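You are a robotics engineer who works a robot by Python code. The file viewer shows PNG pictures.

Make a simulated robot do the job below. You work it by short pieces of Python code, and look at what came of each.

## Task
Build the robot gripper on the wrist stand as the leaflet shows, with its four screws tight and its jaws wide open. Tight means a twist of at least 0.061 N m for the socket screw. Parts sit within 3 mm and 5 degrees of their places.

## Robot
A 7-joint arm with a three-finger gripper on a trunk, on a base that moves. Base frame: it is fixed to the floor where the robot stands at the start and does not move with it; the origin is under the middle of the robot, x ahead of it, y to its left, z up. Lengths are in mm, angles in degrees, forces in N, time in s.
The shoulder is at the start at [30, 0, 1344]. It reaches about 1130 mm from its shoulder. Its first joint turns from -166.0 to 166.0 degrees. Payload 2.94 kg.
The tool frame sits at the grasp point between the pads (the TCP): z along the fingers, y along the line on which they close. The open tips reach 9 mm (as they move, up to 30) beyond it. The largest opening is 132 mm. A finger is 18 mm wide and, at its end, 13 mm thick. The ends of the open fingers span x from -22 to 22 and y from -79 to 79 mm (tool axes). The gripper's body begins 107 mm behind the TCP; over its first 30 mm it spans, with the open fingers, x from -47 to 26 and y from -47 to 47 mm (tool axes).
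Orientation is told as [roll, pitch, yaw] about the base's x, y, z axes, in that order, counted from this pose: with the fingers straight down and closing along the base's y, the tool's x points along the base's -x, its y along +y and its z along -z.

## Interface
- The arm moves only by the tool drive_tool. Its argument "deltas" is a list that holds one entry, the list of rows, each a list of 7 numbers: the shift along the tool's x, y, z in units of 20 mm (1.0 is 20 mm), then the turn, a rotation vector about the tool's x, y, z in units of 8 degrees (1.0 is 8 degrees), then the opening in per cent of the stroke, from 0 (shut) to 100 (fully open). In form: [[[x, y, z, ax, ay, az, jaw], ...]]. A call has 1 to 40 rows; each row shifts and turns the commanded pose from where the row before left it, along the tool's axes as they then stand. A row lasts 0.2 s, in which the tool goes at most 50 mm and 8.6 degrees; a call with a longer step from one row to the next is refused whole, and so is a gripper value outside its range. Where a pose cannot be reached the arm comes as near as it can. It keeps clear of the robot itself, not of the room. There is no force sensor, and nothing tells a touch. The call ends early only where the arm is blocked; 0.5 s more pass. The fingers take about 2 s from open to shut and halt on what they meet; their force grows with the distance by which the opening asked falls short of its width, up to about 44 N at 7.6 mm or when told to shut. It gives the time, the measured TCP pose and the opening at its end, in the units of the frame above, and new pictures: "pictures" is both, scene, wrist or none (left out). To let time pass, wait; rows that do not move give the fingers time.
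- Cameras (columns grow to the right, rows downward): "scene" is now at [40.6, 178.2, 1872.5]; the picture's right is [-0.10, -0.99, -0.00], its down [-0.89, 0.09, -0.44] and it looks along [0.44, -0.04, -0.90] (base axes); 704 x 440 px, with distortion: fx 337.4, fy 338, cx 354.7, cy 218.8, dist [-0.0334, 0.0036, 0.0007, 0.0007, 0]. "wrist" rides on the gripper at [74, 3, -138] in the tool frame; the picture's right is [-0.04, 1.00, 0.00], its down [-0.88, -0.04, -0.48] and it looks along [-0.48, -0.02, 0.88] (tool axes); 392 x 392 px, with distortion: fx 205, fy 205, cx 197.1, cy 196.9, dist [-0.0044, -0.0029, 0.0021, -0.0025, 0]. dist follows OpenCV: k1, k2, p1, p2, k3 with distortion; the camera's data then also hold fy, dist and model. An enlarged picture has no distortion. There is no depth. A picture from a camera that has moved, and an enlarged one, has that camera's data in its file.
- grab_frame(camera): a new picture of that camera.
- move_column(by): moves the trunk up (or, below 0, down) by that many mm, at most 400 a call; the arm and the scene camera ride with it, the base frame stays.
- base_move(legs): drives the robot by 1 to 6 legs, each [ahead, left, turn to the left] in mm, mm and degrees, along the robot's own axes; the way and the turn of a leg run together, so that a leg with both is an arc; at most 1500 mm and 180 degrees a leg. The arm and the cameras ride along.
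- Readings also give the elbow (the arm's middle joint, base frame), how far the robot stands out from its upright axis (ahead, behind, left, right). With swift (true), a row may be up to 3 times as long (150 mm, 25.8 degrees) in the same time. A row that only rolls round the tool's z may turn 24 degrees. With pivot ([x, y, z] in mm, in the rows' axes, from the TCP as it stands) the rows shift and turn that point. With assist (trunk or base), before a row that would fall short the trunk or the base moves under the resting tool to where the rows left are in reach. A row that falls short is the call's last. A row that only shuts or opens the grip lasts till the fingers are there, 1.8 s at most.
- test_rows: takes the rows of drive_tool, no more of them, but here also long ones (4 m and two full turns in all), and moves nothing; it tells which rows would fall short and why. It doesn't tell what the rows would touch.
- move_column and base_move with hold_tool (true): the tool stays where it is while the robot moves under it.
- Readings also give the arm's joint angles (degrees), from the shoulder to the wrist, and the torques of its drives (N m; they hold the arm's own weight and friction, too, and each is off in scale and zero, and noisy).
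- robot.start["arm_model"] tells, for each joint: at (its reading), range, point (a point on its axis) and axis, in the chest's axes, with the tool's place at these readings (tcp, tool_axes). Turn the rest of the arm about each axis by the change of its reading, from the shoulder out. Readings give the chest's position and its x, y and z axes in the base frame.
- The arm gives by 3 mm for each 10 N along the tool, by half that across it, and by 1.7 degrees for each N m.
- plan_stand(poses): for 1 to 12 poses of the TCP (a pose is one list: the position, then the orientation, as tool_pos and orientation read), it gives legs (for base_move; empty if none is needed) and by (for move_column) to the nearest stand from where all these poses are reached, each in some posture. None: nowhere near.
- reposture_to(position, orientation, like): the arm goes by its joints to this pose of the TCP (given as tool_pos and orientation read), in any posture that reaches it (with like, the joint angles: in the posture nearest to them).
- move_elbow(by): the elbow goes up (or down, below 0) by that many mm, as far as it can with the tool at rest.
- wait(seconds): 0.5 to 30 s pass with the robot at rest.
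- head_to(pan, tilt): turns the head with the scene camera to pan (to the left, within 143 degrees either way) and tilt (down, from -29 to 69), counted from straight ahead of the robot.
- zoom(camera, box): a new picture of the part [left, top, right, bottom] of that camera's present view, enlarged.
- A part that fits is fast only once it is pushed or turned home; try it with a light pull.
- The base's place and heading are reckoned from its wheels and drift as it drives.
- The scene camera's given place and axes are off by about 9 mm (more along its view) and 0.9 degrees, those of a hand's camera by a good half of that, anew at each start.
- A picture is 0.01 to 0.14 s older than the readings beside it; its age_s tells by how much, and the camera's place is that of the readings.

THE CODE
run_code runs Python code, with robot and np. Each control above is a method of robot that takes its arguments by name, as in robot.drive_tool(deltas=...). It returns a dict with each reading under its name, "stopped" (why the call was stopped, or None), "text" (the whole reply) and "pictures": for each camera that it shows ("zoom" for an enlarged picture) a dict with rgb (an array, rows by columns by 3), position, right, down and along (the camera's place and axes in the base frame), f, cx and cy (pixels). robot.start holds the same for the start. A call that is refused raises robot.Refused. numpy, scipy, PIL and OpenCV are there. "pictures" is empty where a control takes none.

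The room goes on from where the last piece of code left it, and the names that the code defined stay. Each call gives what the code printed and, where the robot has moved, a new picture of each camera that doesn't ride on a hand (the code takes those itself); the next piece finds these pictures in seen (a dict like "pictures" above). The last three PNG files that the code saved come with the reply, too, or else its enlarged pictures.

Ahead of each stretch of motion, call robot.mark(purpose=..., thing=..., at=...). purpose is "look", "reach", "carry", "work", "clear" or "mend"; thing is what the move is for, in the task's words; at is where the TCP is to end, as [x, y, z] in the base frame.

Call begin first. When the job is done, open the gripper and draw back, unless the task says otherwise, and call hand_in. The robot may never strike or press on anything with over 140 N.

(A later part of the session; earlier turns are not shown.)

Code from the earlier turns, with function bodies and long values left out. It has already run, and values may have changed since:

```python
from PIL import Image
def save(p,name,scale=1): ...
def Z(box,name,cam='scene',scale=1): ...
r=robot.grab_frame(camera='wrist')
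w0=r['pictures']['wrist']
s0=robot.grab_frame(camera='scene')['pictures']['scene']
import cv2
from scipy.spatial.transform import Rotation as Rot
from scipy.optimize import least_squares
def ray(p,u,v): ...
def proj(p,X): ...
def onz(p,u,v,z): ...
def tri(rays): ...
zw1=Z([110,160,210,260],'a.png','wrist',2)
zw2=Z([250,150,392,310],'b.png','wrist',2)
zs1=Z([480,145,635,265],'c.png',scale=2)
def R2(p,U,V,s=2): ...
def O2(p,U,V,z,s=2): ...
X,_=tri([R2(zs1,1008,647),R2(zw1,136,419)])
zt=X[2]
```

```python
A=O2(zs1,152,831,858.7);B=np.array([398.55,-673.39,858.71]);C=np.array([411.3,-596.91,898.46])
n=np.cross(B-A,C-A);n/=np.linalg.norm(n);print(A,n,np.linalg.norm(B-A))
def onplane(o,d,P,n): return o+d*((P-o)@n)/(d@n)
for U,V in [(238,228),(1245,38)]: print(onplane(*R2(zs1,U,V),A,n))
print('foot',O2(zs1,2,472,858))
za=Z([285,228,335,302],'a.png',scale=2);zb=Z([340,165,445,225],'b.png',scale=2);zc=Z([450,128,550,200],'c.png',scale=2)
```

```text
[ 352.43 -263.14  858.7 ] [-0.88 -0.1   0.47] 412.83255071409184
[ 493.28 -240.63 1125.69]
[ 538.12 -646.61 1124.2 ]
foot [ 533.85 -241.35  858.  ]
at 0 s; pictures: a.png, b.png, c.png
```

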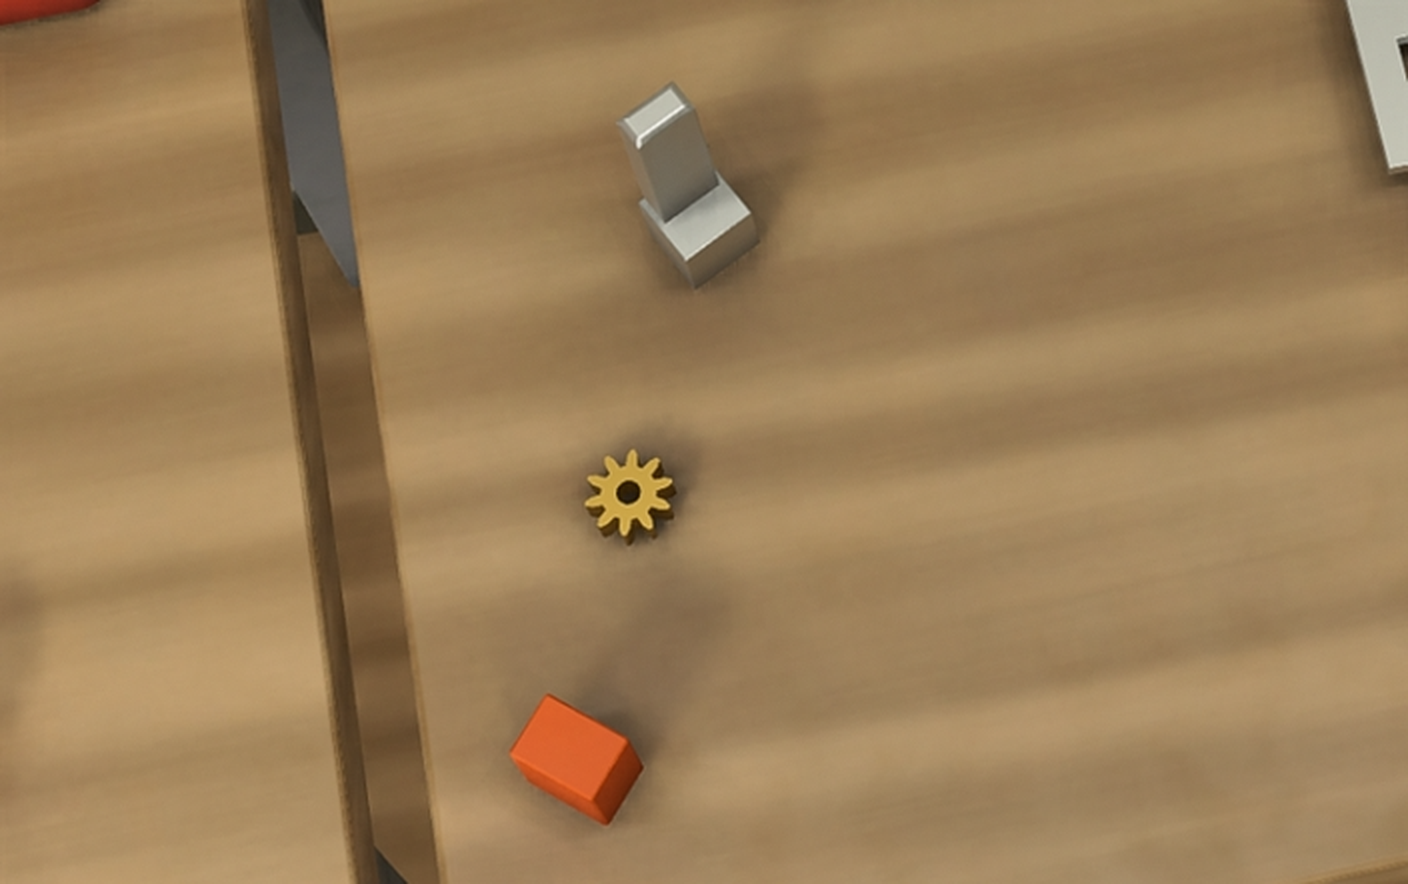

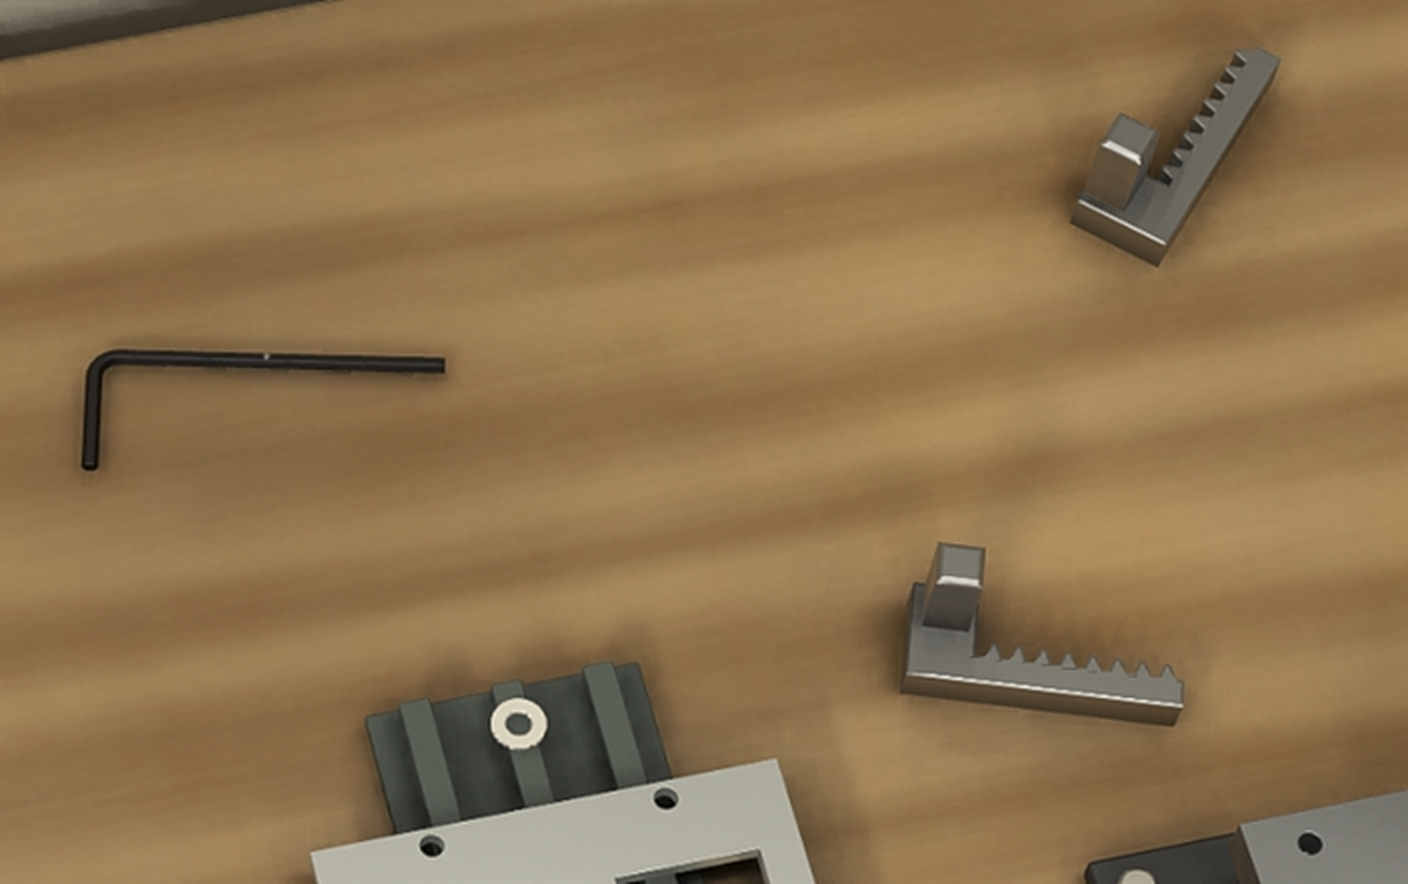

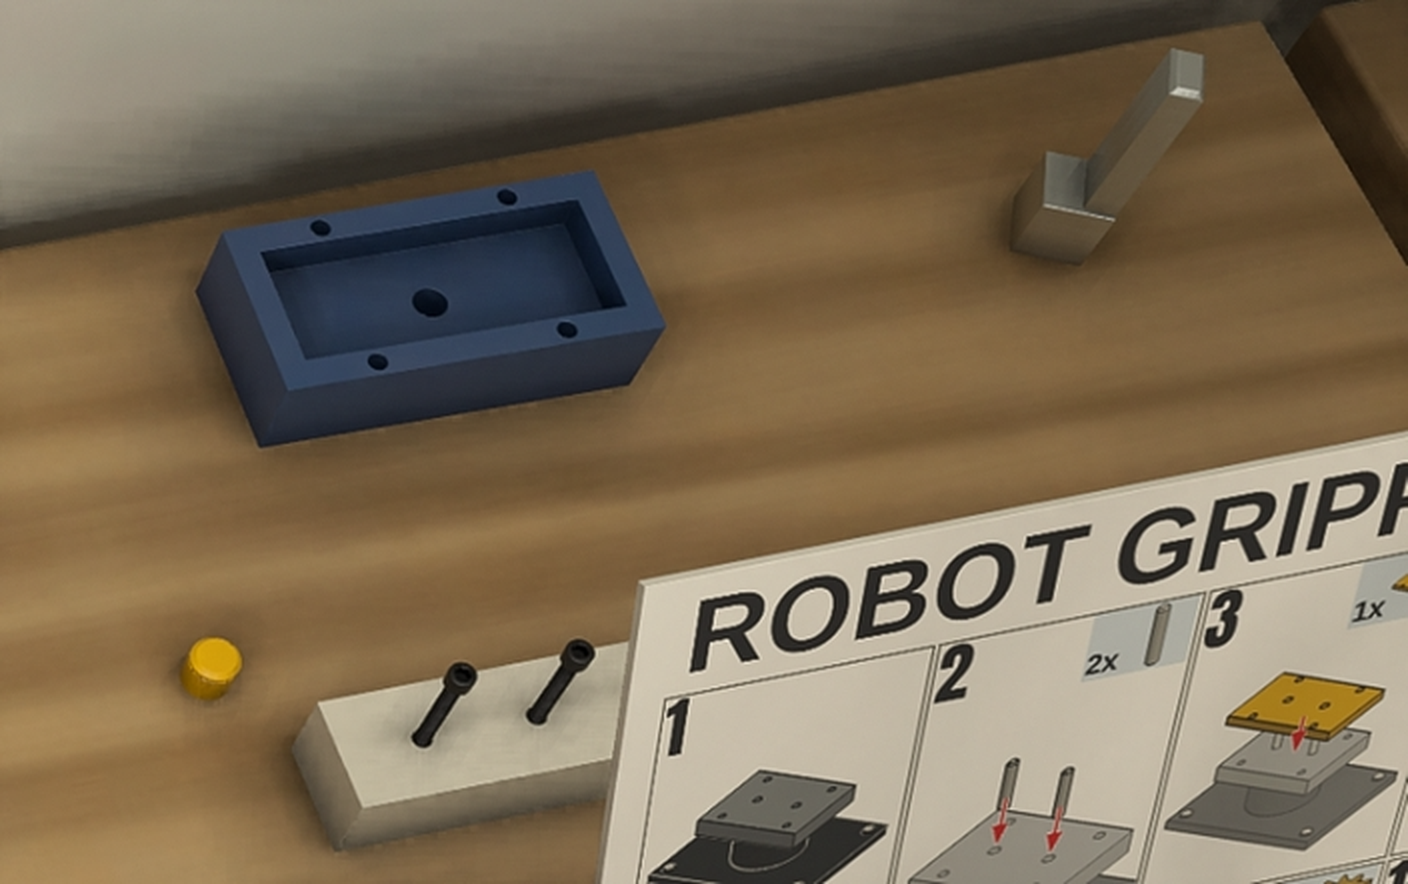

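```python
zst=Z([410,205,490,275],'x.png',scale=2);zpl=Z([350,205,430,290],'x.png',scale=2)
import os; os.remove('x.png')
th=np.arctan2(*( (A-B)[[0,1]]*[-1,1] ));print(np.degrees(th))
def TB(P): # table axes
    c,s=np.cos(th),np.sin(th);return np.array([c*P[0]+s*P[1],-s*P[0]+c*P[1],P[2]])
def show(p,d,z):
    for k,(U,V) in d.items():
        P=O2(p,U,V,z);print(' ',k,P,TB(P))
print('stand base');show(zst,dict(bl=(338,272),br=(836,168),fr=(968,505),fl=(451,612),b1=(386,291),b2=(481,569),b3=(923,476)),864)
print('stand top');show(zst,dict(bl=(481,235),br=(815,167),fr=(907,403),fl=(567,476),p1=(625,331),p2=(761,303),s1=(548,251),s2=(771,205),s3=(840,383),s4=(612,431)),905)
print('cover');show(zpl,dict(bl=(425,214),br=(787,141),fr=(838,308),fl=(467,385),c=(630,261),s1=(519,209),s2=(701,172),s3=(742,314),s4=(557,352),sl1=(474,272),sl2=(590,250),sl3=(598,288),sl4=(485,311)),872)
print('gasket');show(zpl,dict(bl=(533,421),br=(800,366),fr=(851,544),fl=(580,601),p1=(634,492),p2=(747,468),s1=(576,425),s2=(763,386),s3=(807,537),s4=(617,577)),870)
print('yellow');show(zpl,dict(bl=(570,648),br=(890,581),fr=(946,768),fl=(618,840),p1=(699,720),p2=(815,695),s1=(638,649),s2=(830,607),s3=(878,768),s4=(681,811)),875)
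print('washer');show(zb,dict(l=(490,724),r=(547,724),il=(505,724),ir=(533,724)),870)
print('key');show(zb,dict(e1=(445,366),c=(96,355),e2=(90,468)),860)
print('rack');show(zb,dict(a=(901,692),b=(1176,725)),857);show(zb,dict(a=(906,672),b=(1182,704),c=(1184,682),d=(914,583),t1=(992,646),t8=(1167,664)),867)
print('housing');show(zc,dict(a=(260,447),b=(630,385),c=(196,291)),857);show(zc,dict(a=(288,389),b=(665,326),c=(226,232),d=(596,171)),887)
print('holder');show(zc,dict(a=(340,850),b=(292,748)),857);show(zc,dict(a=(364,806),b=(320,702),s1=(422,740),s2=(537,718)),880)
```

```text
6.414275016026458
stand base
  bl [480.19 -84.77 864.  ] [ 467.72 -137.88  864.  ]
  br [ 496.38 -221.48  864.  ] [ 468.53 -275.55  864.  ]
  fr [ 399.15 -231.95  864.  ] [ 370.74 -275.09  864.  ]
  fl [384.35 -95.26 864.  ] [ 371.3 -137.6  864. ]
  b1 [473.51 -96.19 864.  ] [ 459.8  -148.49  864.  ]
  b2 [ 394.92 -105.12  864.  ] [ 380.7  -148.58  864.  ]
  b3 [ 408.12 -222.54  864.  ] [ 380.71 -266.74  864.  ]
stand top
  bl [ 468.7  -111.83  905.  ] [ 453.27 -163.49  905.  ]
  br [ 478.68 -200.    905.  ] [ 453.34 -252.23  905.  ]
  fr [ 412.6  -207.15  905.  ] [ 386.88 -251.95  905.  ]
  fl [ 402.22 -119.5   905.  ] [ 386.36 -163.69  905.  ]
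  p1 [ 438.95 -142.12  905.  ] [ 420.32 -190.27  905.  ]
  p2 [ 442.94 -177.58  905.  ] [ 420.33 -225.95  905.  ]
  s1 [ 462.57 -127.68  905.  ] [ 445.41 -178.55  905.  ]
  s2 [ 469.34 -186.41  905.  ] [ 445.58 -237.67  905.  ]
  s3 [ 419.59 -191.98  905.  ] [ 395.51 -237.66  905.  ]
  s4 [ 412.8  -133.06  905.  ] [ 395.36 -178.34  905.  ]
cover
  bl [499.83 105.17 872.  ] [508.45  48.67 872.  ]
  br [513.28 -12.05 872.  ] [508.72 -69.32 872.  ]
  fr [454.58 -18.62 872.  ] [449.66 -69.29 872.  ]
  fl [440.97  98.93 872.  ] [449.26  49.04 872.  ]
  c [477.11  43.33 872.  ] [478.96 -10.24 872.  ]
  s1 [498.48  75.56 872.  ] [503.8  19.4 872. ]
  s2 [505.32  16.72 872.  ] [504.02 -39.84 872.  ]
  s3 [455.67  11.3  872.  ] [454.08 -39.67 872.  ]
  s4 [448.98  70.01 872.  ] [453.99  19.41 872.  ]
  sl1 [478.43  92.24 872.  ] [485.74  38.21 872.  ]
  sl2 [482.14  55.25 872.  ] [485.29   1.04 872.  ]
  sl3 [469.02  54.52 872.  ] [472.18   1.78 872.  ]
  sl4 [464.94  90.43 872.  ] [472.13  37.92 872.  ]
gasket
  bl [427.88  80.08 870.  ] [434.15  31.77 870.  ]
  br [437.39  -4.15 870.  ] [434.19 -52.99 870.  ]
  fr [378.56 -10.14 870.  ] [375.06 -52.37 870.  ]
  fl [369.2   73.43 870.  ] [375.09  31.73 870.  ]
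  p1 [401.81  52.54 870.  ] [405.16   7.32 870.  ]
  p2 [405.93  17.26 870.  ] [405.32 -28.19 870.  ]
  s1 [425.22  67.15 870.  ] [430.06  19.23 870.  ]
  s2 [432.     8.24 870.  ] [430.22 -40.08 870.  ]
  s3 [382.13   2.68 870.  ] [380.04 -40.02 870.  ]
  s4 [375.52  61.39 870.  ] [380.02  19.06 870.  ]
yellow
  bl [353.44  78.83 875.  ] [360.04  38.85 875.  ]
  br [364.18 -18.82 875.  ] [359.79 -59.39 875.  ]
  fr [306.09 -25.23 875.  ] [301.36 -59.27 875.  ]
  fl [294.88  72.65 875.  ] [301.15  39.25 875.  ]
  p1 [327.78  44.14 875.  ] [330.66   7.25 875.  ]
  p2 [331.75   9.12 875.  ] [330.69 -28.   875.  ]
  s1 [351.06  58.88 875.  ] [355.44  19.29 875.  ]
  s2 [358.02   0.3  875.  ] [355.81 -39.7  875.  ]
  s3 [308.14  -5.55 875.  ] [305.59 -39.94 875.  ]
  s4 [301.44  53.34 875.  ] [305.51  19.33 875.  ]
washer
  l [530.83  56.84 870.  ] [533.85  -2.81 870.  ]
  r [529.36  42.77 870.  ] [530.82 -16.63 870.  ]
  il [530.44  53.14 870.  ] [533.06  -6.45 870.  ]
  ir [529.72  46.23 870.  ] [531.57 -13.24 870.  ]
key
  e1 [640.46  53.63 860.  ] [642.44 -18.26 860.  ]
  c [653.27 143.89 860.  ] [665.26  70.01 860.  ]
  e2 [619.64 148.58 860.  ] [632.36  78.43 860.  ]
rack
  a [535.36 -49.03 857.  ] [ 526.53 -108.53  857.  ]
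  b [ 518.99 -116.16  857.  ] [ 502.77 -173.42  857.  ]
  a [535.9 -49.  867. ] [ 527.08 -108.56  867.  ]
  b [ 519.89 -115.91  867.  ] [ 503.69 -173.26  867.  ]
  c [ 525.91 -117.62  867.  ] [ 509.47 -175.64  867.  ]
  d [560.67 -55.34 867.  ] [ 550.98 -117.63  867.  ]
  t1 [540.91 -71.72 867.  ] [ 529.51 -131.7   867.  ]
  t8 [ 531.34 -114.39  867.  ] [ 515.23 -173.04  867.  ]
housing
  a [ 714.31 -290.52  857.  ] [ 677.38 -368.5   857.  ]
  b [ 724.9  -407.68  857.  ] [ 674.82 -486.11  857.  ]
  c [ 773.19 -285.16  857.  ] [ 736.49 -369.76  857.  ]
  a [ 713.79 -289.92  887.  ] [ 676.93 -367.85  887.  ]
  b [ 724.43 -406.76  887.  ] [ 674.46 -485.14  887.  ]
  c [ 772.08 -285.65  887.  ] [ 735.33 -370.11  887.  ]
  d [ 782.91 -402.61  887.  ] [ 733.03 -487.56  887.  ]
holder
  a [ 575.29 -279.13  857.  ] [ 540.51 -341.66  857.  ]
  b [ 609.99 -273.91  857.  ] [ 575.57 -340.35  857.  ]
  a [ 576.4  -279.08  880.  ] [ 541.61 -341.73  880.  ]
  b [ 611.2  -275.38  880.  ] [ 576.61 -341.94  880.  ]
  s1 [ 595.84 -300.95  880.  ] [ 558.49 -365.63  880.  ]
  s2 [ 599.56 -335.34  880.  ] [ 558.35 -400.22  880.  ]
at 0 s; pictures: 021_zoom.png, 022_zoom.png
```

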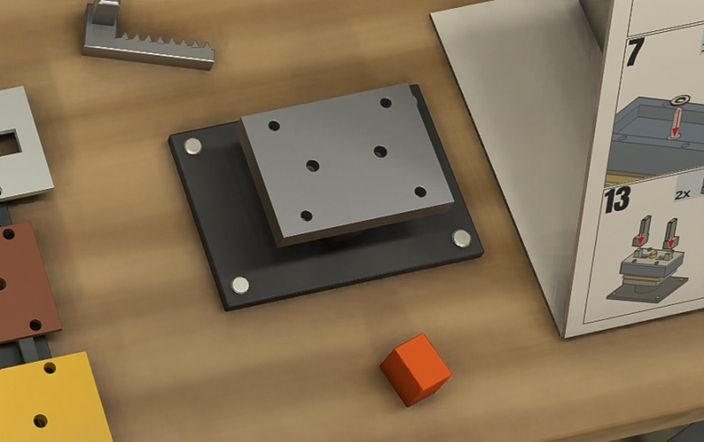

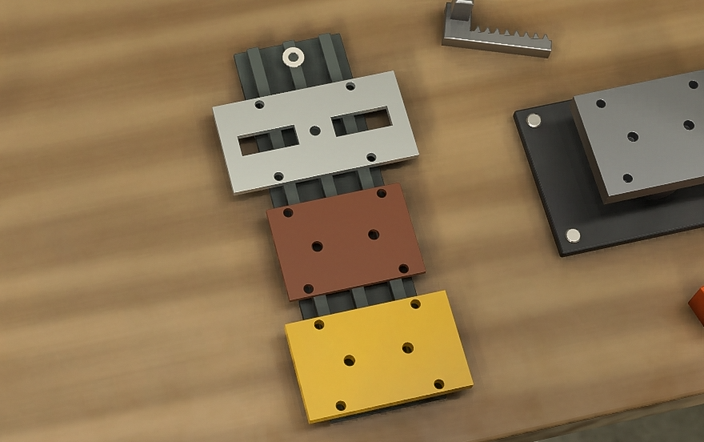

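```python
R0=np.diag([-1.,1,-1])
def Rof(o): return Rot.from_euler('xyz',o,degrees=True).as_matrix()@R0
def oof(R): return Rot.from_matrix(R@R0).as_euler('xyz',degrees=True)
st=robot.start
Rt=Rof(st['orientation']);pt=np.array(st['tool_pos'])
camp=Rt.T@(w0['position']-pt);camR=Rt.T@np.stack([w0['right'],w0['down'],w0['along']],1);print(camp,np.round(camR,4).tolist())
def intool(p):
    q=dict(p);q['position']=camp;q['right'],q['down'],q['along']=camR.T;return q
for U,V in [(234,78),(217,175),(208,220),(193,300),(318,138),(290,245),(346,160),(308,270),(305,322),(273,415)]:
    print(U,V,onplane(*R2(intool(zw2),U,V),np.array([0,66,0]),np.array([0,1,0])))
for U,V in [(90,212),(123,355),(35,485)]:
    print(U,V,onplane(*R2(intool(zw1),U,V),np.array([0,-66,0]),np.array([0,1,0])))
poses=[[440,-160,930,0,0,6.4],[440,-160,1060,0,0,6.4],[625,-510,920,0,0,96],[600,-300,920,0,0,96],[750,-345,890,0,0,6.4],[775,-570,920,0,0,0],[306,323,890,0,0,0],[449,290,920,0,0,0],[650,110,880,0,0,90],[330,27,890,0,0,6.4]]
r=robot.plan_stand(poses=poses);print(r['text'])
r=robot.plan_stand(poses=poses[:5]+poses[6:]);print(r['text'])
```

```text
[  73.69    2.57 -138.54] [[-0.042, -0.8785, -0.4759], [0.9992, -0.0374, -0.0192], [-0.001, -0.4763, 0.8792]]
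234 78 [20.71 66.    2.64]
217 175 [ 4.74 66.    2.6 ]
208 220 [-3.44 66.    2.97]
193 300 [-18.91  66.     3.31]
318 138 [ 22.21  66.   -23.72]
290 245 [  6.33  66.   -22.79]
346 160 [ 22.39  66.   -30.82]
308 270 [  5.73  66.   -28.35]
305 322 [ -0.9   66.   -30.46]
273 415 [-18.06  66.   -28.19]
90 212 [ -0.55 -66.    21.94]
123 355 [-18.72 -66.    21.54]
35 485 [-17.27 -66.    -6.34]
legs: [[150.0, -225.0, 0.0]]
by: 0.0
legs: [[75.0, -150.0, 0.0]]
by: 0.0
at 0 s; pictures: scene
```

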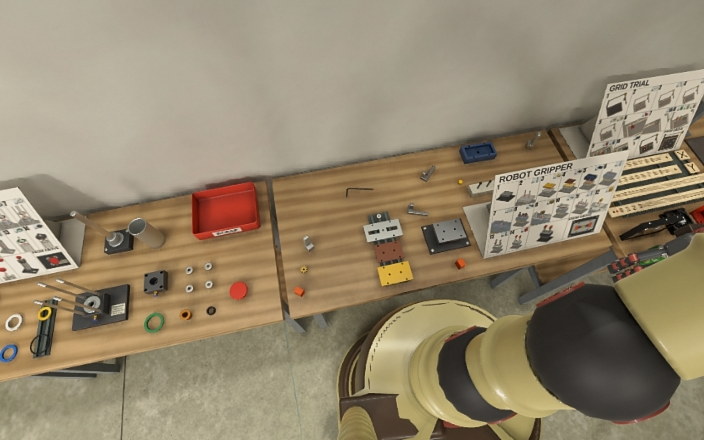

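```python
def Ryaw(y): return Rof([0,0,y])
def row(p0,R0_,p1,R1,j):
    return list(R0_.T@(np.array(p1,float)-p0)/20)+list(Rot.from_matrix(R0_.T@R1).as_rotvec(degrees=True)/8)+[float(j)]
def test(seq,p=None,R=None):
    p=pt if p is None else p;R=Rt if R is None else R;rows=[]
    for q,Rq in seq:
        rows.append([float(x) for x in row(p,R,q,Rq,50)]);p=np.array(q,float);R=Rq
    return robot.test_rows(deltas=[rows])
for bx,by in [(0,0),(60,-200),(80,-260)]:
    print('---',bx,by)
    for nm,(x,y,z,yw) in dict(holder=(625,-520,910,-84),housing=(755,-350,885,6),f2=(780,-570,915,0),pad1=(306,323,885,0),pad2=(342,-184,885,30),stand=(440,-160,930,6),standhi=(440,-160,1100,6),yellow=(330,27,875,6),key=(655,130,875,90)).items():
        r=test([([450,-200,1168],Ryaw(0)),([x-bx,y-by,z],Ryaw(yw))]);print(nm,r['text'][:230].replace('\n',' | '))
```

```text
--- 0 0
holder every row is in reach
housing every row is in reach
f2 would fall short: row 2 (row 2: the arm is stretched; short by 93.0 mm and 0.0 degrees; no clear posture reaches the last pose from here; it does with the base 141.0 mm ahead and -141.0 to the left; with assist the robot looks for
pad1 every row is in reach
pad2 every row is in reach
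stand every row is in reach
standhi every row is in reach
yellow every row is in reach
key every row is in reach
--- 60 -200
holder every row is in reach
housing every row is in reach
f2 every row is in reach
pad1 every row is in reach
pad2 every row is in reach
stand every row is in reach
standhi every row is in reach
yellow every row is in reach
key every row is in reach
--- 80 -260
holder every row is in reach
housing every row is in reach
f2 every row is in reach
pad1 every row is in reach
pad2 every row is in reach
stand every row is in reach
standhi every row is in reach
yellow every row is in reach
key every row is in reach
at 0 s; pictures: scene
```

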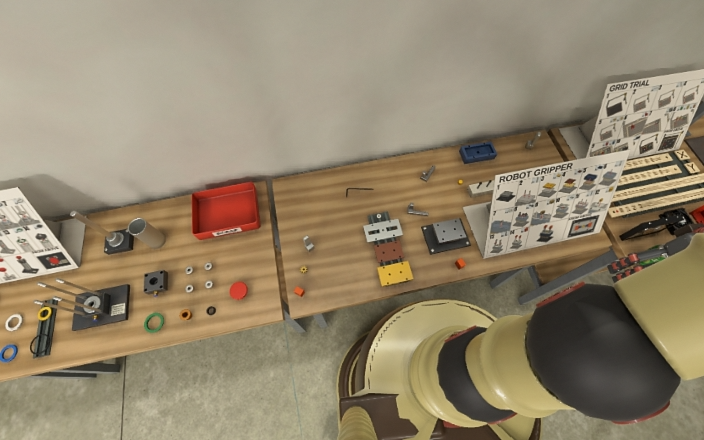

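```python
lib=r'''
from scipy.spatial.transform import Slerp
import pickle
class S: pass
def upd(r):
    S.r=r;S.pm=np.array(r['tool_pos'],float);S.Rm=Rof(r['orientation']);S.w=r['gripper_width']
def status(r=None):
    r=r or S.r
    print('t',r['clock'],'pos',S.pm,'d',S.pm-S.p,'ori',r['orientation'],'cmd',oof(S.R),'w',S.w,'stop',r['stopped'],'\n  J',r['joint angles'],'T',r['joint torques'])
def plan(wps,v=40,w=8.0,blend=40,ease=True,p=None,R=None,j=None):
    """wps: list of (pos,R or yaw or None,jaw% or None) -> list of (p,R,jaw)"""
    P=[S.p if p is None else p];Rs=[S.R if R is None else R];J=[S.j if j is None else j];V=[v]
    for wp in wps:
        q,Rq,jq=wp[:3]
        P.append(np.array(q,float));Rs.append(Rs[-1] if Rq is None else (Ryaw(Rq) if np.isscalar(Rq) else Rq));J.append(J[-1] if jq is None else jq);V.append(wp[3] if len(wp)>3 else v)
    n=len(P)-1;N=400
    sl=Slerp(np.arange(n+1),Rot.from_matrix(np.array(Rs)))
    t=np.linspace(0,n,n*N+1)
    X=np.stack([np.interp(t,np.arange(n+1),np.array(P)[:,k]) for k in range(3)],1)
    for i in range(1,n):
        la=np.linalg.norm(P[i]-P[i-1]);lb=np.linalg.norm(P[i+1]-P[i]);b=min(blend,la/2,lb/2)
        if b<0.5: continue
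        ta=b/la;tb=b/lb;a=P[i]+(P[i-1]-P[i])*ta;c=P[i]+(P[i+1]-P[i])*tb
        m=(t>=i-ta)&(t<=i+tb);s=np.where(t[m]<i,(t[m]-(i-ta))/ta/2,0.5+(t[m]-i)/tb/2)[:,None]
        X[m]=(1-s)**2*a+2*s*(1-s)*P[i]+s*s*c
    RR=sl(t);dp=np.linalg.norm(np.diff(X,axis=0),axis=1);da=np.degrees((RR[:-1].inv()*RR[1:]).magnitude())
    seg=np.minimum(t[:-1].astype(int),n-1);vv=np.array(V[1:],float)[seg]
    c=np.r_[0,np.cumsum(np.maximum(np.maximum(dp/vv,da/w),1e-9))];T=c[-1]
    m=max(1,int(np.ceil(T-1e-6)))
    if ease and T>2:
        m=max(1,int(np.ceil(T-2)));wt=np.array([.33,.67]+[1]*m+[.67,.33])
    else: wt=np.ones(m)
    cs=np.cumsum(wt)/wt.sum()*T;ts=np.clip(np.interp(cs,c,t),0,n)
    out=[]
    for x in ts:
        out.append((np.array([np.interp(x,t,X[:,k]) for k in range(3)]),sl([x]).as_matrix()[0],float(np.interp(x,np.arange(n+1),J))))
    return out
def torows(seq):
    p,R=S.p,S.R;rows=[]
    for q,Rq,j in seq:
        rows.append([float(x) for x in row(p,R,q,Rq,j)]);p,R=q,Rq
    return rows
def run(seq,quiet=False):
    for i in range(0,len(seq),40):
        ch=seq[i:i+40];r=robot.drive_tool(deltas=[torows(ch)])
        S.p,S.R,S.j=np.array(ch[-1][0],float),ch[-1][1],ch[-1][2];upd(r);S.log.append((S.p.copy(),S.R.copy(),S.j,{k:v for k,v in r.items() if k!='pictures'}))
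        if r['stopped']: print('STOPPED',r['text']);break
    if not quiet: status()
    return r
def go(wps,quiet=False,**k): return run(plan(wps,**k),quiet)
def chk(wps,**k):
    rows=torows(plan(wps,**k));print(len(rows),robot.test_rows(deltas=[rows[:40]])['text'])
def grip(j,n=1): return run([(S.p,S.R,float(j))]*n)
def pc(mm): return float(np.clip(mm/132*100,0,100))
def mark(purpose,thing,at): robot.mark(purpose=purpose,thing=thing,at=[float(x) for x in at])
'''
exec(lib)
S.p=pt.copy();S.R=Rt.copy();S.j=100.;S.log=[];upd(robot.start)
wps=[([330,-430,1215],-20,70),([590,-340,1200],-83.6,pc(22))]
chk(wps)
mark('reach','dowel pin',wps[-1][0])
go(wps)
w1=robot.grab_frame(camera='wrist')['pictures']['wrist'];save(w1,'a.png',2)
```

```text
14 every row is in reach
t 3.9 pos [ 589.6 -336.9 1203.6] d [-0.4  3.1  3.6] ori [0.2, 0.0, -83.5] cmd [  0.    0.  -83.6] w 21.6 stop None 
  J [31.3, 24.9, 20.1, 79.5, 0.3, 55.0, 51.9] T [-0.65, -29.48, -24.14, -12.64, 0.03, -0.02, 0.0]
at 4 s; pictures: scene, a.png
```

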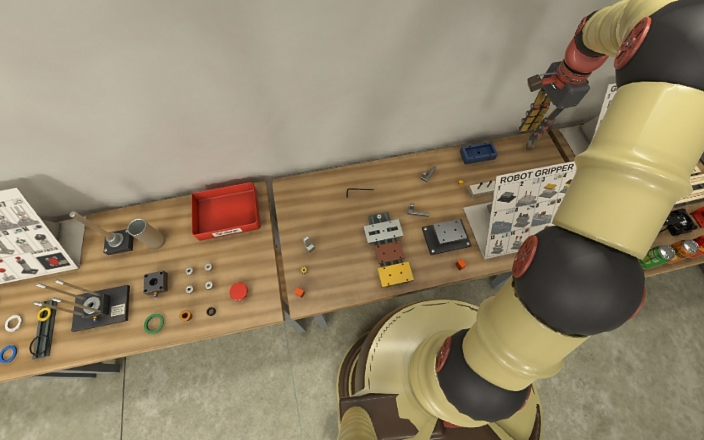

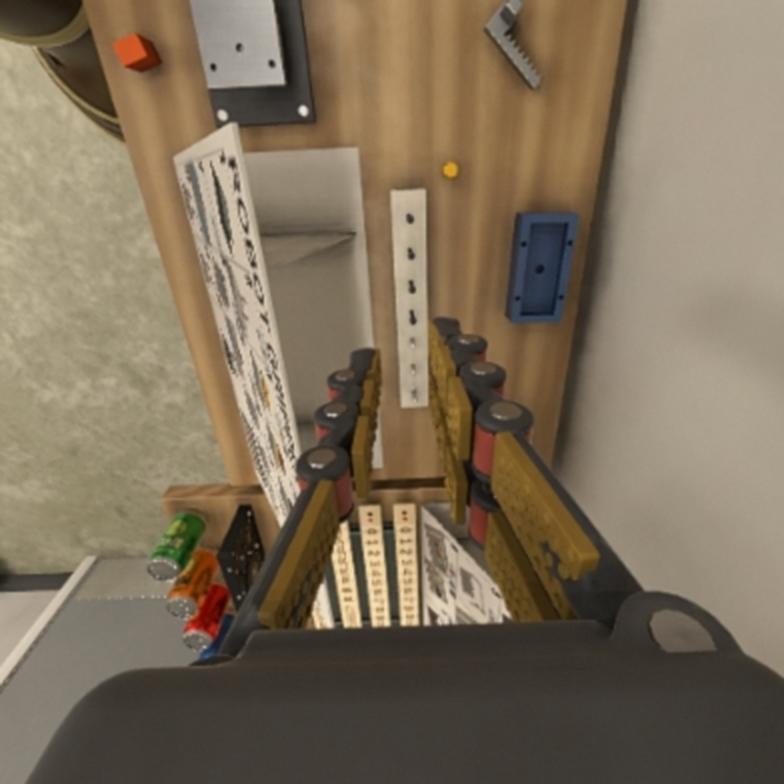

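```python
print(S.r['text'])
def hires(cam='wrist',box=None,k=6):
    """full-detail tiles stitched into one undistorted picture"""
    base=robot.grab_frame(camera=cam)['pictures'][cam];H,W=base['rgb'].shape[:2]
    if box is None: box=[0,0,W,H]
    l,t,r_,b=box;tw,th_=W/k,H/k
    nx=int(np.ceil((r_-l)/(tw*.9)));ny=int(np.ceil((b-t)/(th_*.9)))
    xs=np.linspace(l,max(l,r_-tw),nx) if r_-l>tw else [np.clip((l+r_-tw)/2,0,W-tw)]
    ys=np.linspace(t,max(t,b-th_),ny) if b-t>th_ else [np.clip((t+b-th_)/2,0,H-th_)]
    tiles=[robot.zoom(camera=cam,box=[float(x),float(y),float(x+tw),float(y+th_)])['pictures']['zoom'] for y in ys for x in xs]
    return base,tiles
import time
t0=time.time();b,tl=hires('wrist',[170,85,240,210]);print(time.time()-t0,len(tl))
for t_ in tl: print(t_['f'],t_['cx'],t_['cy'],t_['position'],t_['along'])
za=Z([175,150,240,215],'a.png','wrist',2);zb=Z([175,88,240,153],'b.png','wrist',2);zc=Z([490,20,640,160],'c.png',scale=2)
```

```text
clock: 3.9
tool_pos: [589.6, -336.9, 1203.6]
orientation: [0.2, 0.0, -83.5]
gripper_width: 21.6
joint angles: [31.3, 24.9, 20.1, 79.5, 0.3, 55.0, 51.9]
joint torques: [-0.65, -29.48, -24.14, -12.64, 0.03, -0.02, 0.0]
elbow: [271.0, -146.4, 1672.7]
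joints allow a turn about the tool's z of: [120.0, -220.0]
trunk travel left (down, up): [-408.0, 132.0]
robot x, y, heading: [-2.5, 1.1, 0.3]
stands out: [652.0, 298.0, 270.0, 399.0]
chest position: [6.9, -1.8, 1342.5]
chest axes: [[1.0, 0.0, -0.0048], [0.0, 1.0, 0.0016], [0.0048, -0.0016, 1.0]]
head pan, tilt: [-5.9, 63.8]
2.78841233253479 6
1218.1 161.8 669.0 [ 582.4 -264.1 1342. ] [ 0.04 -0.47 -0.88]
1216.5 133.8 668.6 [ 582.4 -264.1 1342. ] [ 0.04 -0.47 -0.88]
1222.8 162.2 491.7 [ 582.4 -264.1 1342. ] [ 0.04 -0.47 -0.88]
1221.1 133.8 491.7 [ 582.4 -264.1 1342. ] [ 0.04 -0.47 -0.88]
1227.4 162.3 313.7 [ 582.4 -264.1 1342. ] [ 0.04 -0.47 -0.88]
1227.4 133.7 313.7 [ 582.4 -264.1 1342. ] [ 0.04 -0.47 -0.88]
at 4 s; pictures: a.png, b.png, c.png
```

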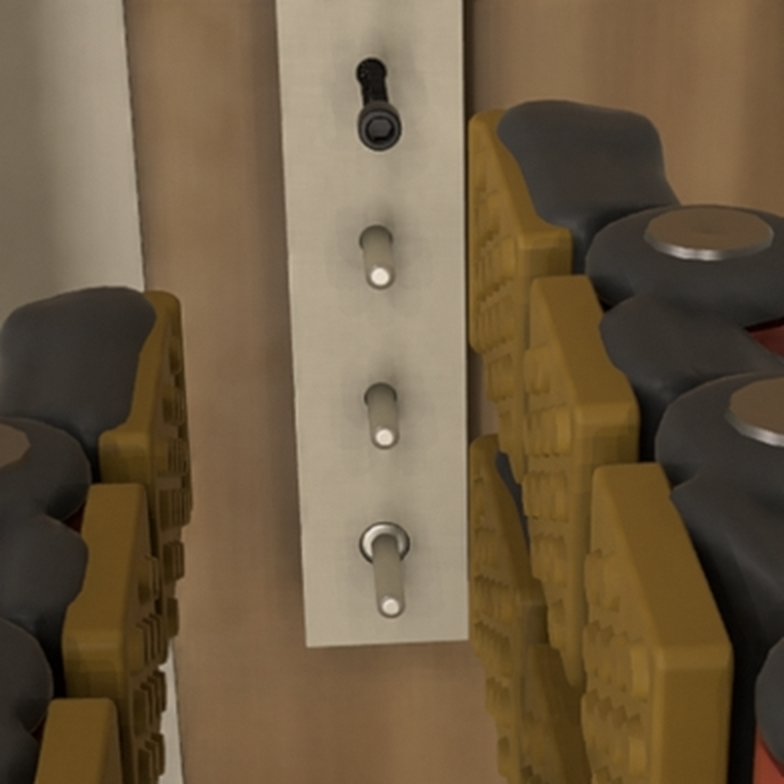

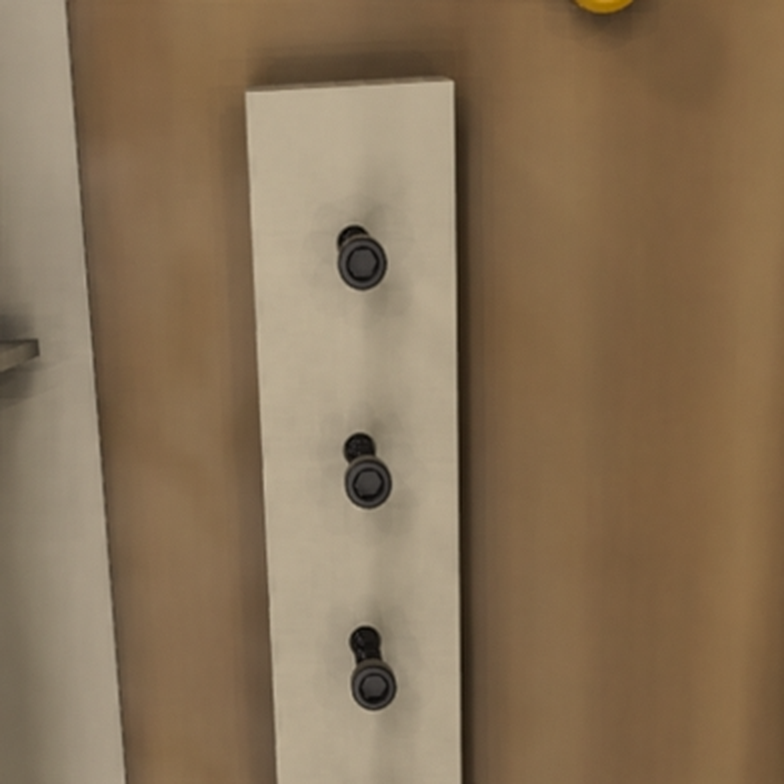

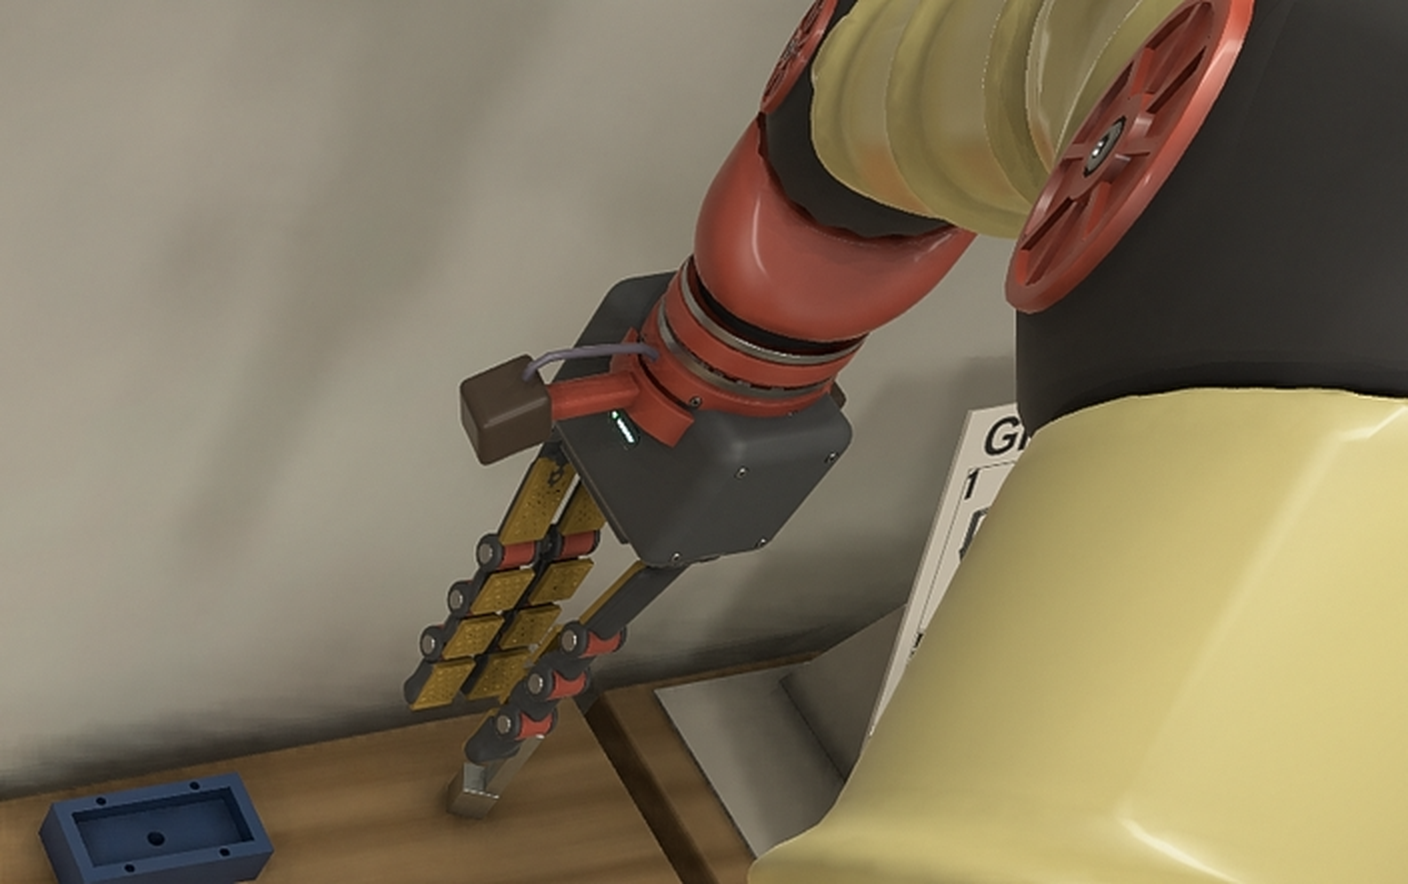

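```python
lib2=r'''
from scipy import ndimage as ndi
from PIL import ImageDraw
CAL=dict(wrist=np.array([0,0,0,0,0,0.]),scene=np.array([0,0,0,0,0,0.]))
def cal(p,c=None,dp=None):
    c=CAL[p['cam']] if c is None else c
    Rc=np.stack([p['right'],p['down'],p['along']],1);u,_,vt=np.linalg.svd(Rc);Rc=u@vt
    pos=np.array(p['position'],float)+Rc@c[:3];Rc=Rc@Rot.from_rotvec(c[3:6],degrees=True).as_matrix()
    if dp is not None:
        D=Rot.from_rotvec(dp[3:],degrees=True).as_matrix();pos=p['tp']+D@(pos-p['tp'])+dp[:3];Rc=D@Rc
    q=dict(p);q['position']=pos;q['right'],q['down'],q['along']=Rc.T;return q
def snap(cam='wrist'):
    b=robot.grab_frame(camera=cam)['pictures'][cam];return tag(b,cam)
def tag(b,cam):
    b=dict(b);b['cam']=cam;b['k']=len(S.log);b['w']=S.w;b['cmd']=(S.p.copy(),S.R.copy())
    if cam=='wrist':
        Rc=np.stack([b['right'],b['down'],b['along']],1);u,_,vt=np.linalg.svd(Rc@camR.T);b['tR']=u@vt;b['tp']=b['position']-b['tR']@camp
    else: b['tp']=np.array(b['position'],float);b['tR']=np.eye(3)
    return b
def look(cam,Xs=None,m=10,box=None,k=6):
    base=snap(cam);H,W=base['rgb'].shape[:2]
    if box is None:
        Xs=np.atleast_2d(Xs);c=cal(base);uv=proj(c,Xs);mp=m*base['f']/np.min((Xs-c['position'])@c['along'])
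        box=[*(uv.min(0)-mp),*(uv.max(0)+mp)]
    l,t,r_,b=max(box[0],0),max(box[1],0),min(box[2],W),min(box[3],H);tw,th_=W/k,H/k
    xs=np.linspace(l,r_-tw,int(np.ceil((r_-l-tw)/(tw*.92)))+1) if r_-l>tw else [np.clip((l+r_-tw)/2,0,W-tw)]
    ys=np.linspace(t,b-th_,int(np.ceil((b-t-th_)/(th_*.92)))+1) if b-t>th_ else [np.clip((t+b-th_)/2,0,H-th_)]
    tiles=[robot.zoom(camera=cam,box=[float(x),float(y),float(x+tw),float(y+th_)])['pictures']['zoom'] for y in ys for x in xs]
    if len(tiles)==1: return tag(tiles[0],cam)
    F=base['f']*k;ext=np.array([[-z['cx']/z['f'],-z['cy']/z['f'],(z['rgb'].shape[1]-1-z['cx'])/z['f'],(z['rgb'].shape[0]-1-z['cy'])/z['f']] for z in tiles])
    x0,y0=ext[:,:2].min(0);x1,y1=ext[:,2:].max(0);Wm,Hm=int((x1-x0)*F),int((y1-y0)*F);cx,cy=-x0*F,-y0*F
    acc=np.zeros((Hm,Wm,3),np.float32);ws=np.zeros((Hm,Wm),np.float32)
    for z in tiles:
        s=F/z['f'];M=np.array([[s,0,cx-s*z['cx']],[0,s,cy-s*z['cy']]]);h,w=z['rgb'].shape[:2]
        wt=np.outer(np.minimum(np.arange(h),np.arange(h)[::-1]).clip(0,20),np.minimum(np.arange(w),np.arange(w)[::-1]).clip(0,20)).astype(np.float32)
        ww=cv2.warpAffine(wt,M,(Wm,Hm));acc+=cv2.warpAffine(z['rgb'].astype(np.float32),M,(Wm,Hm),flags=cv2.INTER_CUBIC,borderMode=cv2.BORDER_REPLICATE)*ww[...,None];ws+=ww
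    q=dict(tiles[0]);q.update(rgb=(acc/np.maximum(ws,1e-6)[...,None]).clip(0,255).astype(np.uint8),f=F,cx=cx,cy=cy)
    return tag(q,cam)
def circ(c,r,n=48,a0=0,a1=360,R=None):
    a=np.radians(np.linspace(a0,a1,n,endpoint=(a1-a0)<360));P=np.stack([r*np.cos(a),r*np.sin(a),0*a],1)
    return np.array(c,float)+(P if R is None else P@R.T)
def seg(a,b,n=20,t0=0.08): return np.array(a,float)+np.linspace(t0,1-t0,n)[:,None]*(np.array(b,float)-a)
def draw(p,name,curves=(),s=2,pts=(),crop=None,gam=1,raw=False):
    c=p if raw else cal(p);rgb=p['rgb']
    if gam!=1: rgb=(255*(rgb/255.)**gam).astype(np.uint8)
    im=Image.fromarray(rgb);o=np.zeros(2)
    if crop is not None: im=im.crop(crop);o=np.array(crop[:2])
    im=im.resize((int(im.width*s),int(im.height*s)),Image.BICUBIC);d=ImageDraw.Draw(im)
    for i,C in enumerate(curves):
        for u,v in (proj(c,C)-o+.5)*s-.5: d.ellipse([u-1,v-1,u+1,v+1],fill=['red','lime','cyan','magenta'][i%4])
    for u,v in pts:
        u,v=(np.array([u,v])-o+.5)*s-.5;d.line([u-5,v,u+5,v],fill='red');d.line([u,v-5,u,v+5],fill='red')
    if name: im.save(name)
    return im
def sheet(ims,name):
    W=sum(i.width for i in ims);H=max(i.height for i in ims);o=Image.new('RGB',(W,H));x=0
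    for i in ims: o.paste(i,(x,0));x+=i.width
    o.save(name)
def gimg(p):
    if '_g' not in p: p['_g']=[ndi.gaussian_filter(p['rgb'][...,i].astype(np.float32),0.8) for i in range(3)]
    return p['_g']
def edges(p,uv,rad,sign=0):
    """strongest edge along the normals of polyline uv; sign +1: brighter along the normal"""
    t=np.gradient(uv,axis=0);t/=np.linalg.norm(t,axis=1)[:,None]+1e-9;n=np.stack([t[:,1],-t[:,0]],1)
    s=np.arange(-rad-1,rad+1.01,.25);P=uv[:,None]+s[None,:,None]*n[:,None]
    V=np.stack([ndi.map_coordinates(g,[P[...,1],P[...,0]],order=1,mode='nearest') for g in gimg(p)],-1)
    G=ndi.gaussian_filter1d(V,2,axis=1,order=1)*4;M=np.linalg.norm(G,axis=2) if sign==0 else sign*G.sum(2)/1.73
    M=M[:,4:-4];s=s[4:-4];i=M.argmax(1);k=np.arange(len(i));ii=i.clip(1,len(s)-2)
    a,b,c=M[k,ii-1],M[k,ii],M[k,ii+1];off=(.5*(a-c)/np.minimum(a-2*b+c,-1e-6)).clip(-1,1)*.25
    H,W=p['rgb'].shape[:2];E=uv+(s[ii]+off)[:,None]*n
    ok=(i==ii)&(b>2)&(E[:,0]>3)&(E[:,1]>3)&(E[:,0]<W-4)&(E[:,1]<H-4)
    return E,n,b*ok
def efit(items,x0,rads=(8,4,2.5),prior=None,verb=True,raw=False):
    """items: list of (picture, f(x)->list of 3D curves)"""
    x=np.array(x0,float);cs=[p if raw else cal(p) for p,_ in items]
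    for rad in rads:
        D=[[edges(p,proj(c,C),rad) for C in f(x)] for (p,f),c in zip(items,cs)]
        def res(x):
            o=[(((proj(c,C)-E)*n).sum(1))[b>0] for (p,f),c,d in zip(items,cs,D) for C,(E,n,b) in zip(f(x),d)]
            return np.concatenate(o+([prior(x)] if prior else []))
        r=least_squares(res,x,loss='cauchy',f_scale=max(.4,rad/5));x=r.x
    if verb: print('fit',x,'n',len(r.fun),'med px %.2f'%np.median(np.abs(r.fun)))
    return x
def hole(p,uv,z,r,rads=(6,3,2),verb=False):
    """centre pixel of a horizontal circle near pixel uv"""
    c=cal(p);X=onz(c,*uv,z);x=efit([(p,lambda x:[circ([x[0],x[1],z],x[2])])],[X[0],X[1],r],rads,verb=verb)
    return proj(c,[x[0],x[1],z])[0],x
OBS=[]
def ob(name,p,uv,sig=.4):
    q={k:v for k,v in p.items() if k not in('rgb','_g')};OBS.append((name,q,np.array(uv,float),sig))
'''
exec(lib2)
pA=look('wrist',box=[95,0,165,66]);pB=look('wrist',box=[248,100,295,165]);pC=look('wrist',box=[175,88,240,215])
sA=look('scene',box=[395,205,500,270]);sB=look('scene',box=[440,130,550,200])
sheet([draw(pA,None),draw(pB,None)],'a.png');draw(sA,'b.png',s=1.5);draw(sB,'c.png',s=1.5)
print(pA['rgb'].shape,pB['rgb'].shape,pC['rgb'].shape,sA['position'],sA['along'],pA['tp'],oof(pA['tR']))
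```

```text
(406, 431, 3) (392, 392, 3) (765, 394, 3) [  46.5  180.  1872.2] [ 0.43 -0.04 -0.9 ] [ 588.42 -337.36 1203.34] [  0.09   0.09 -83.46]
at 4 s; pictures: a.png, b.png, c.png
```

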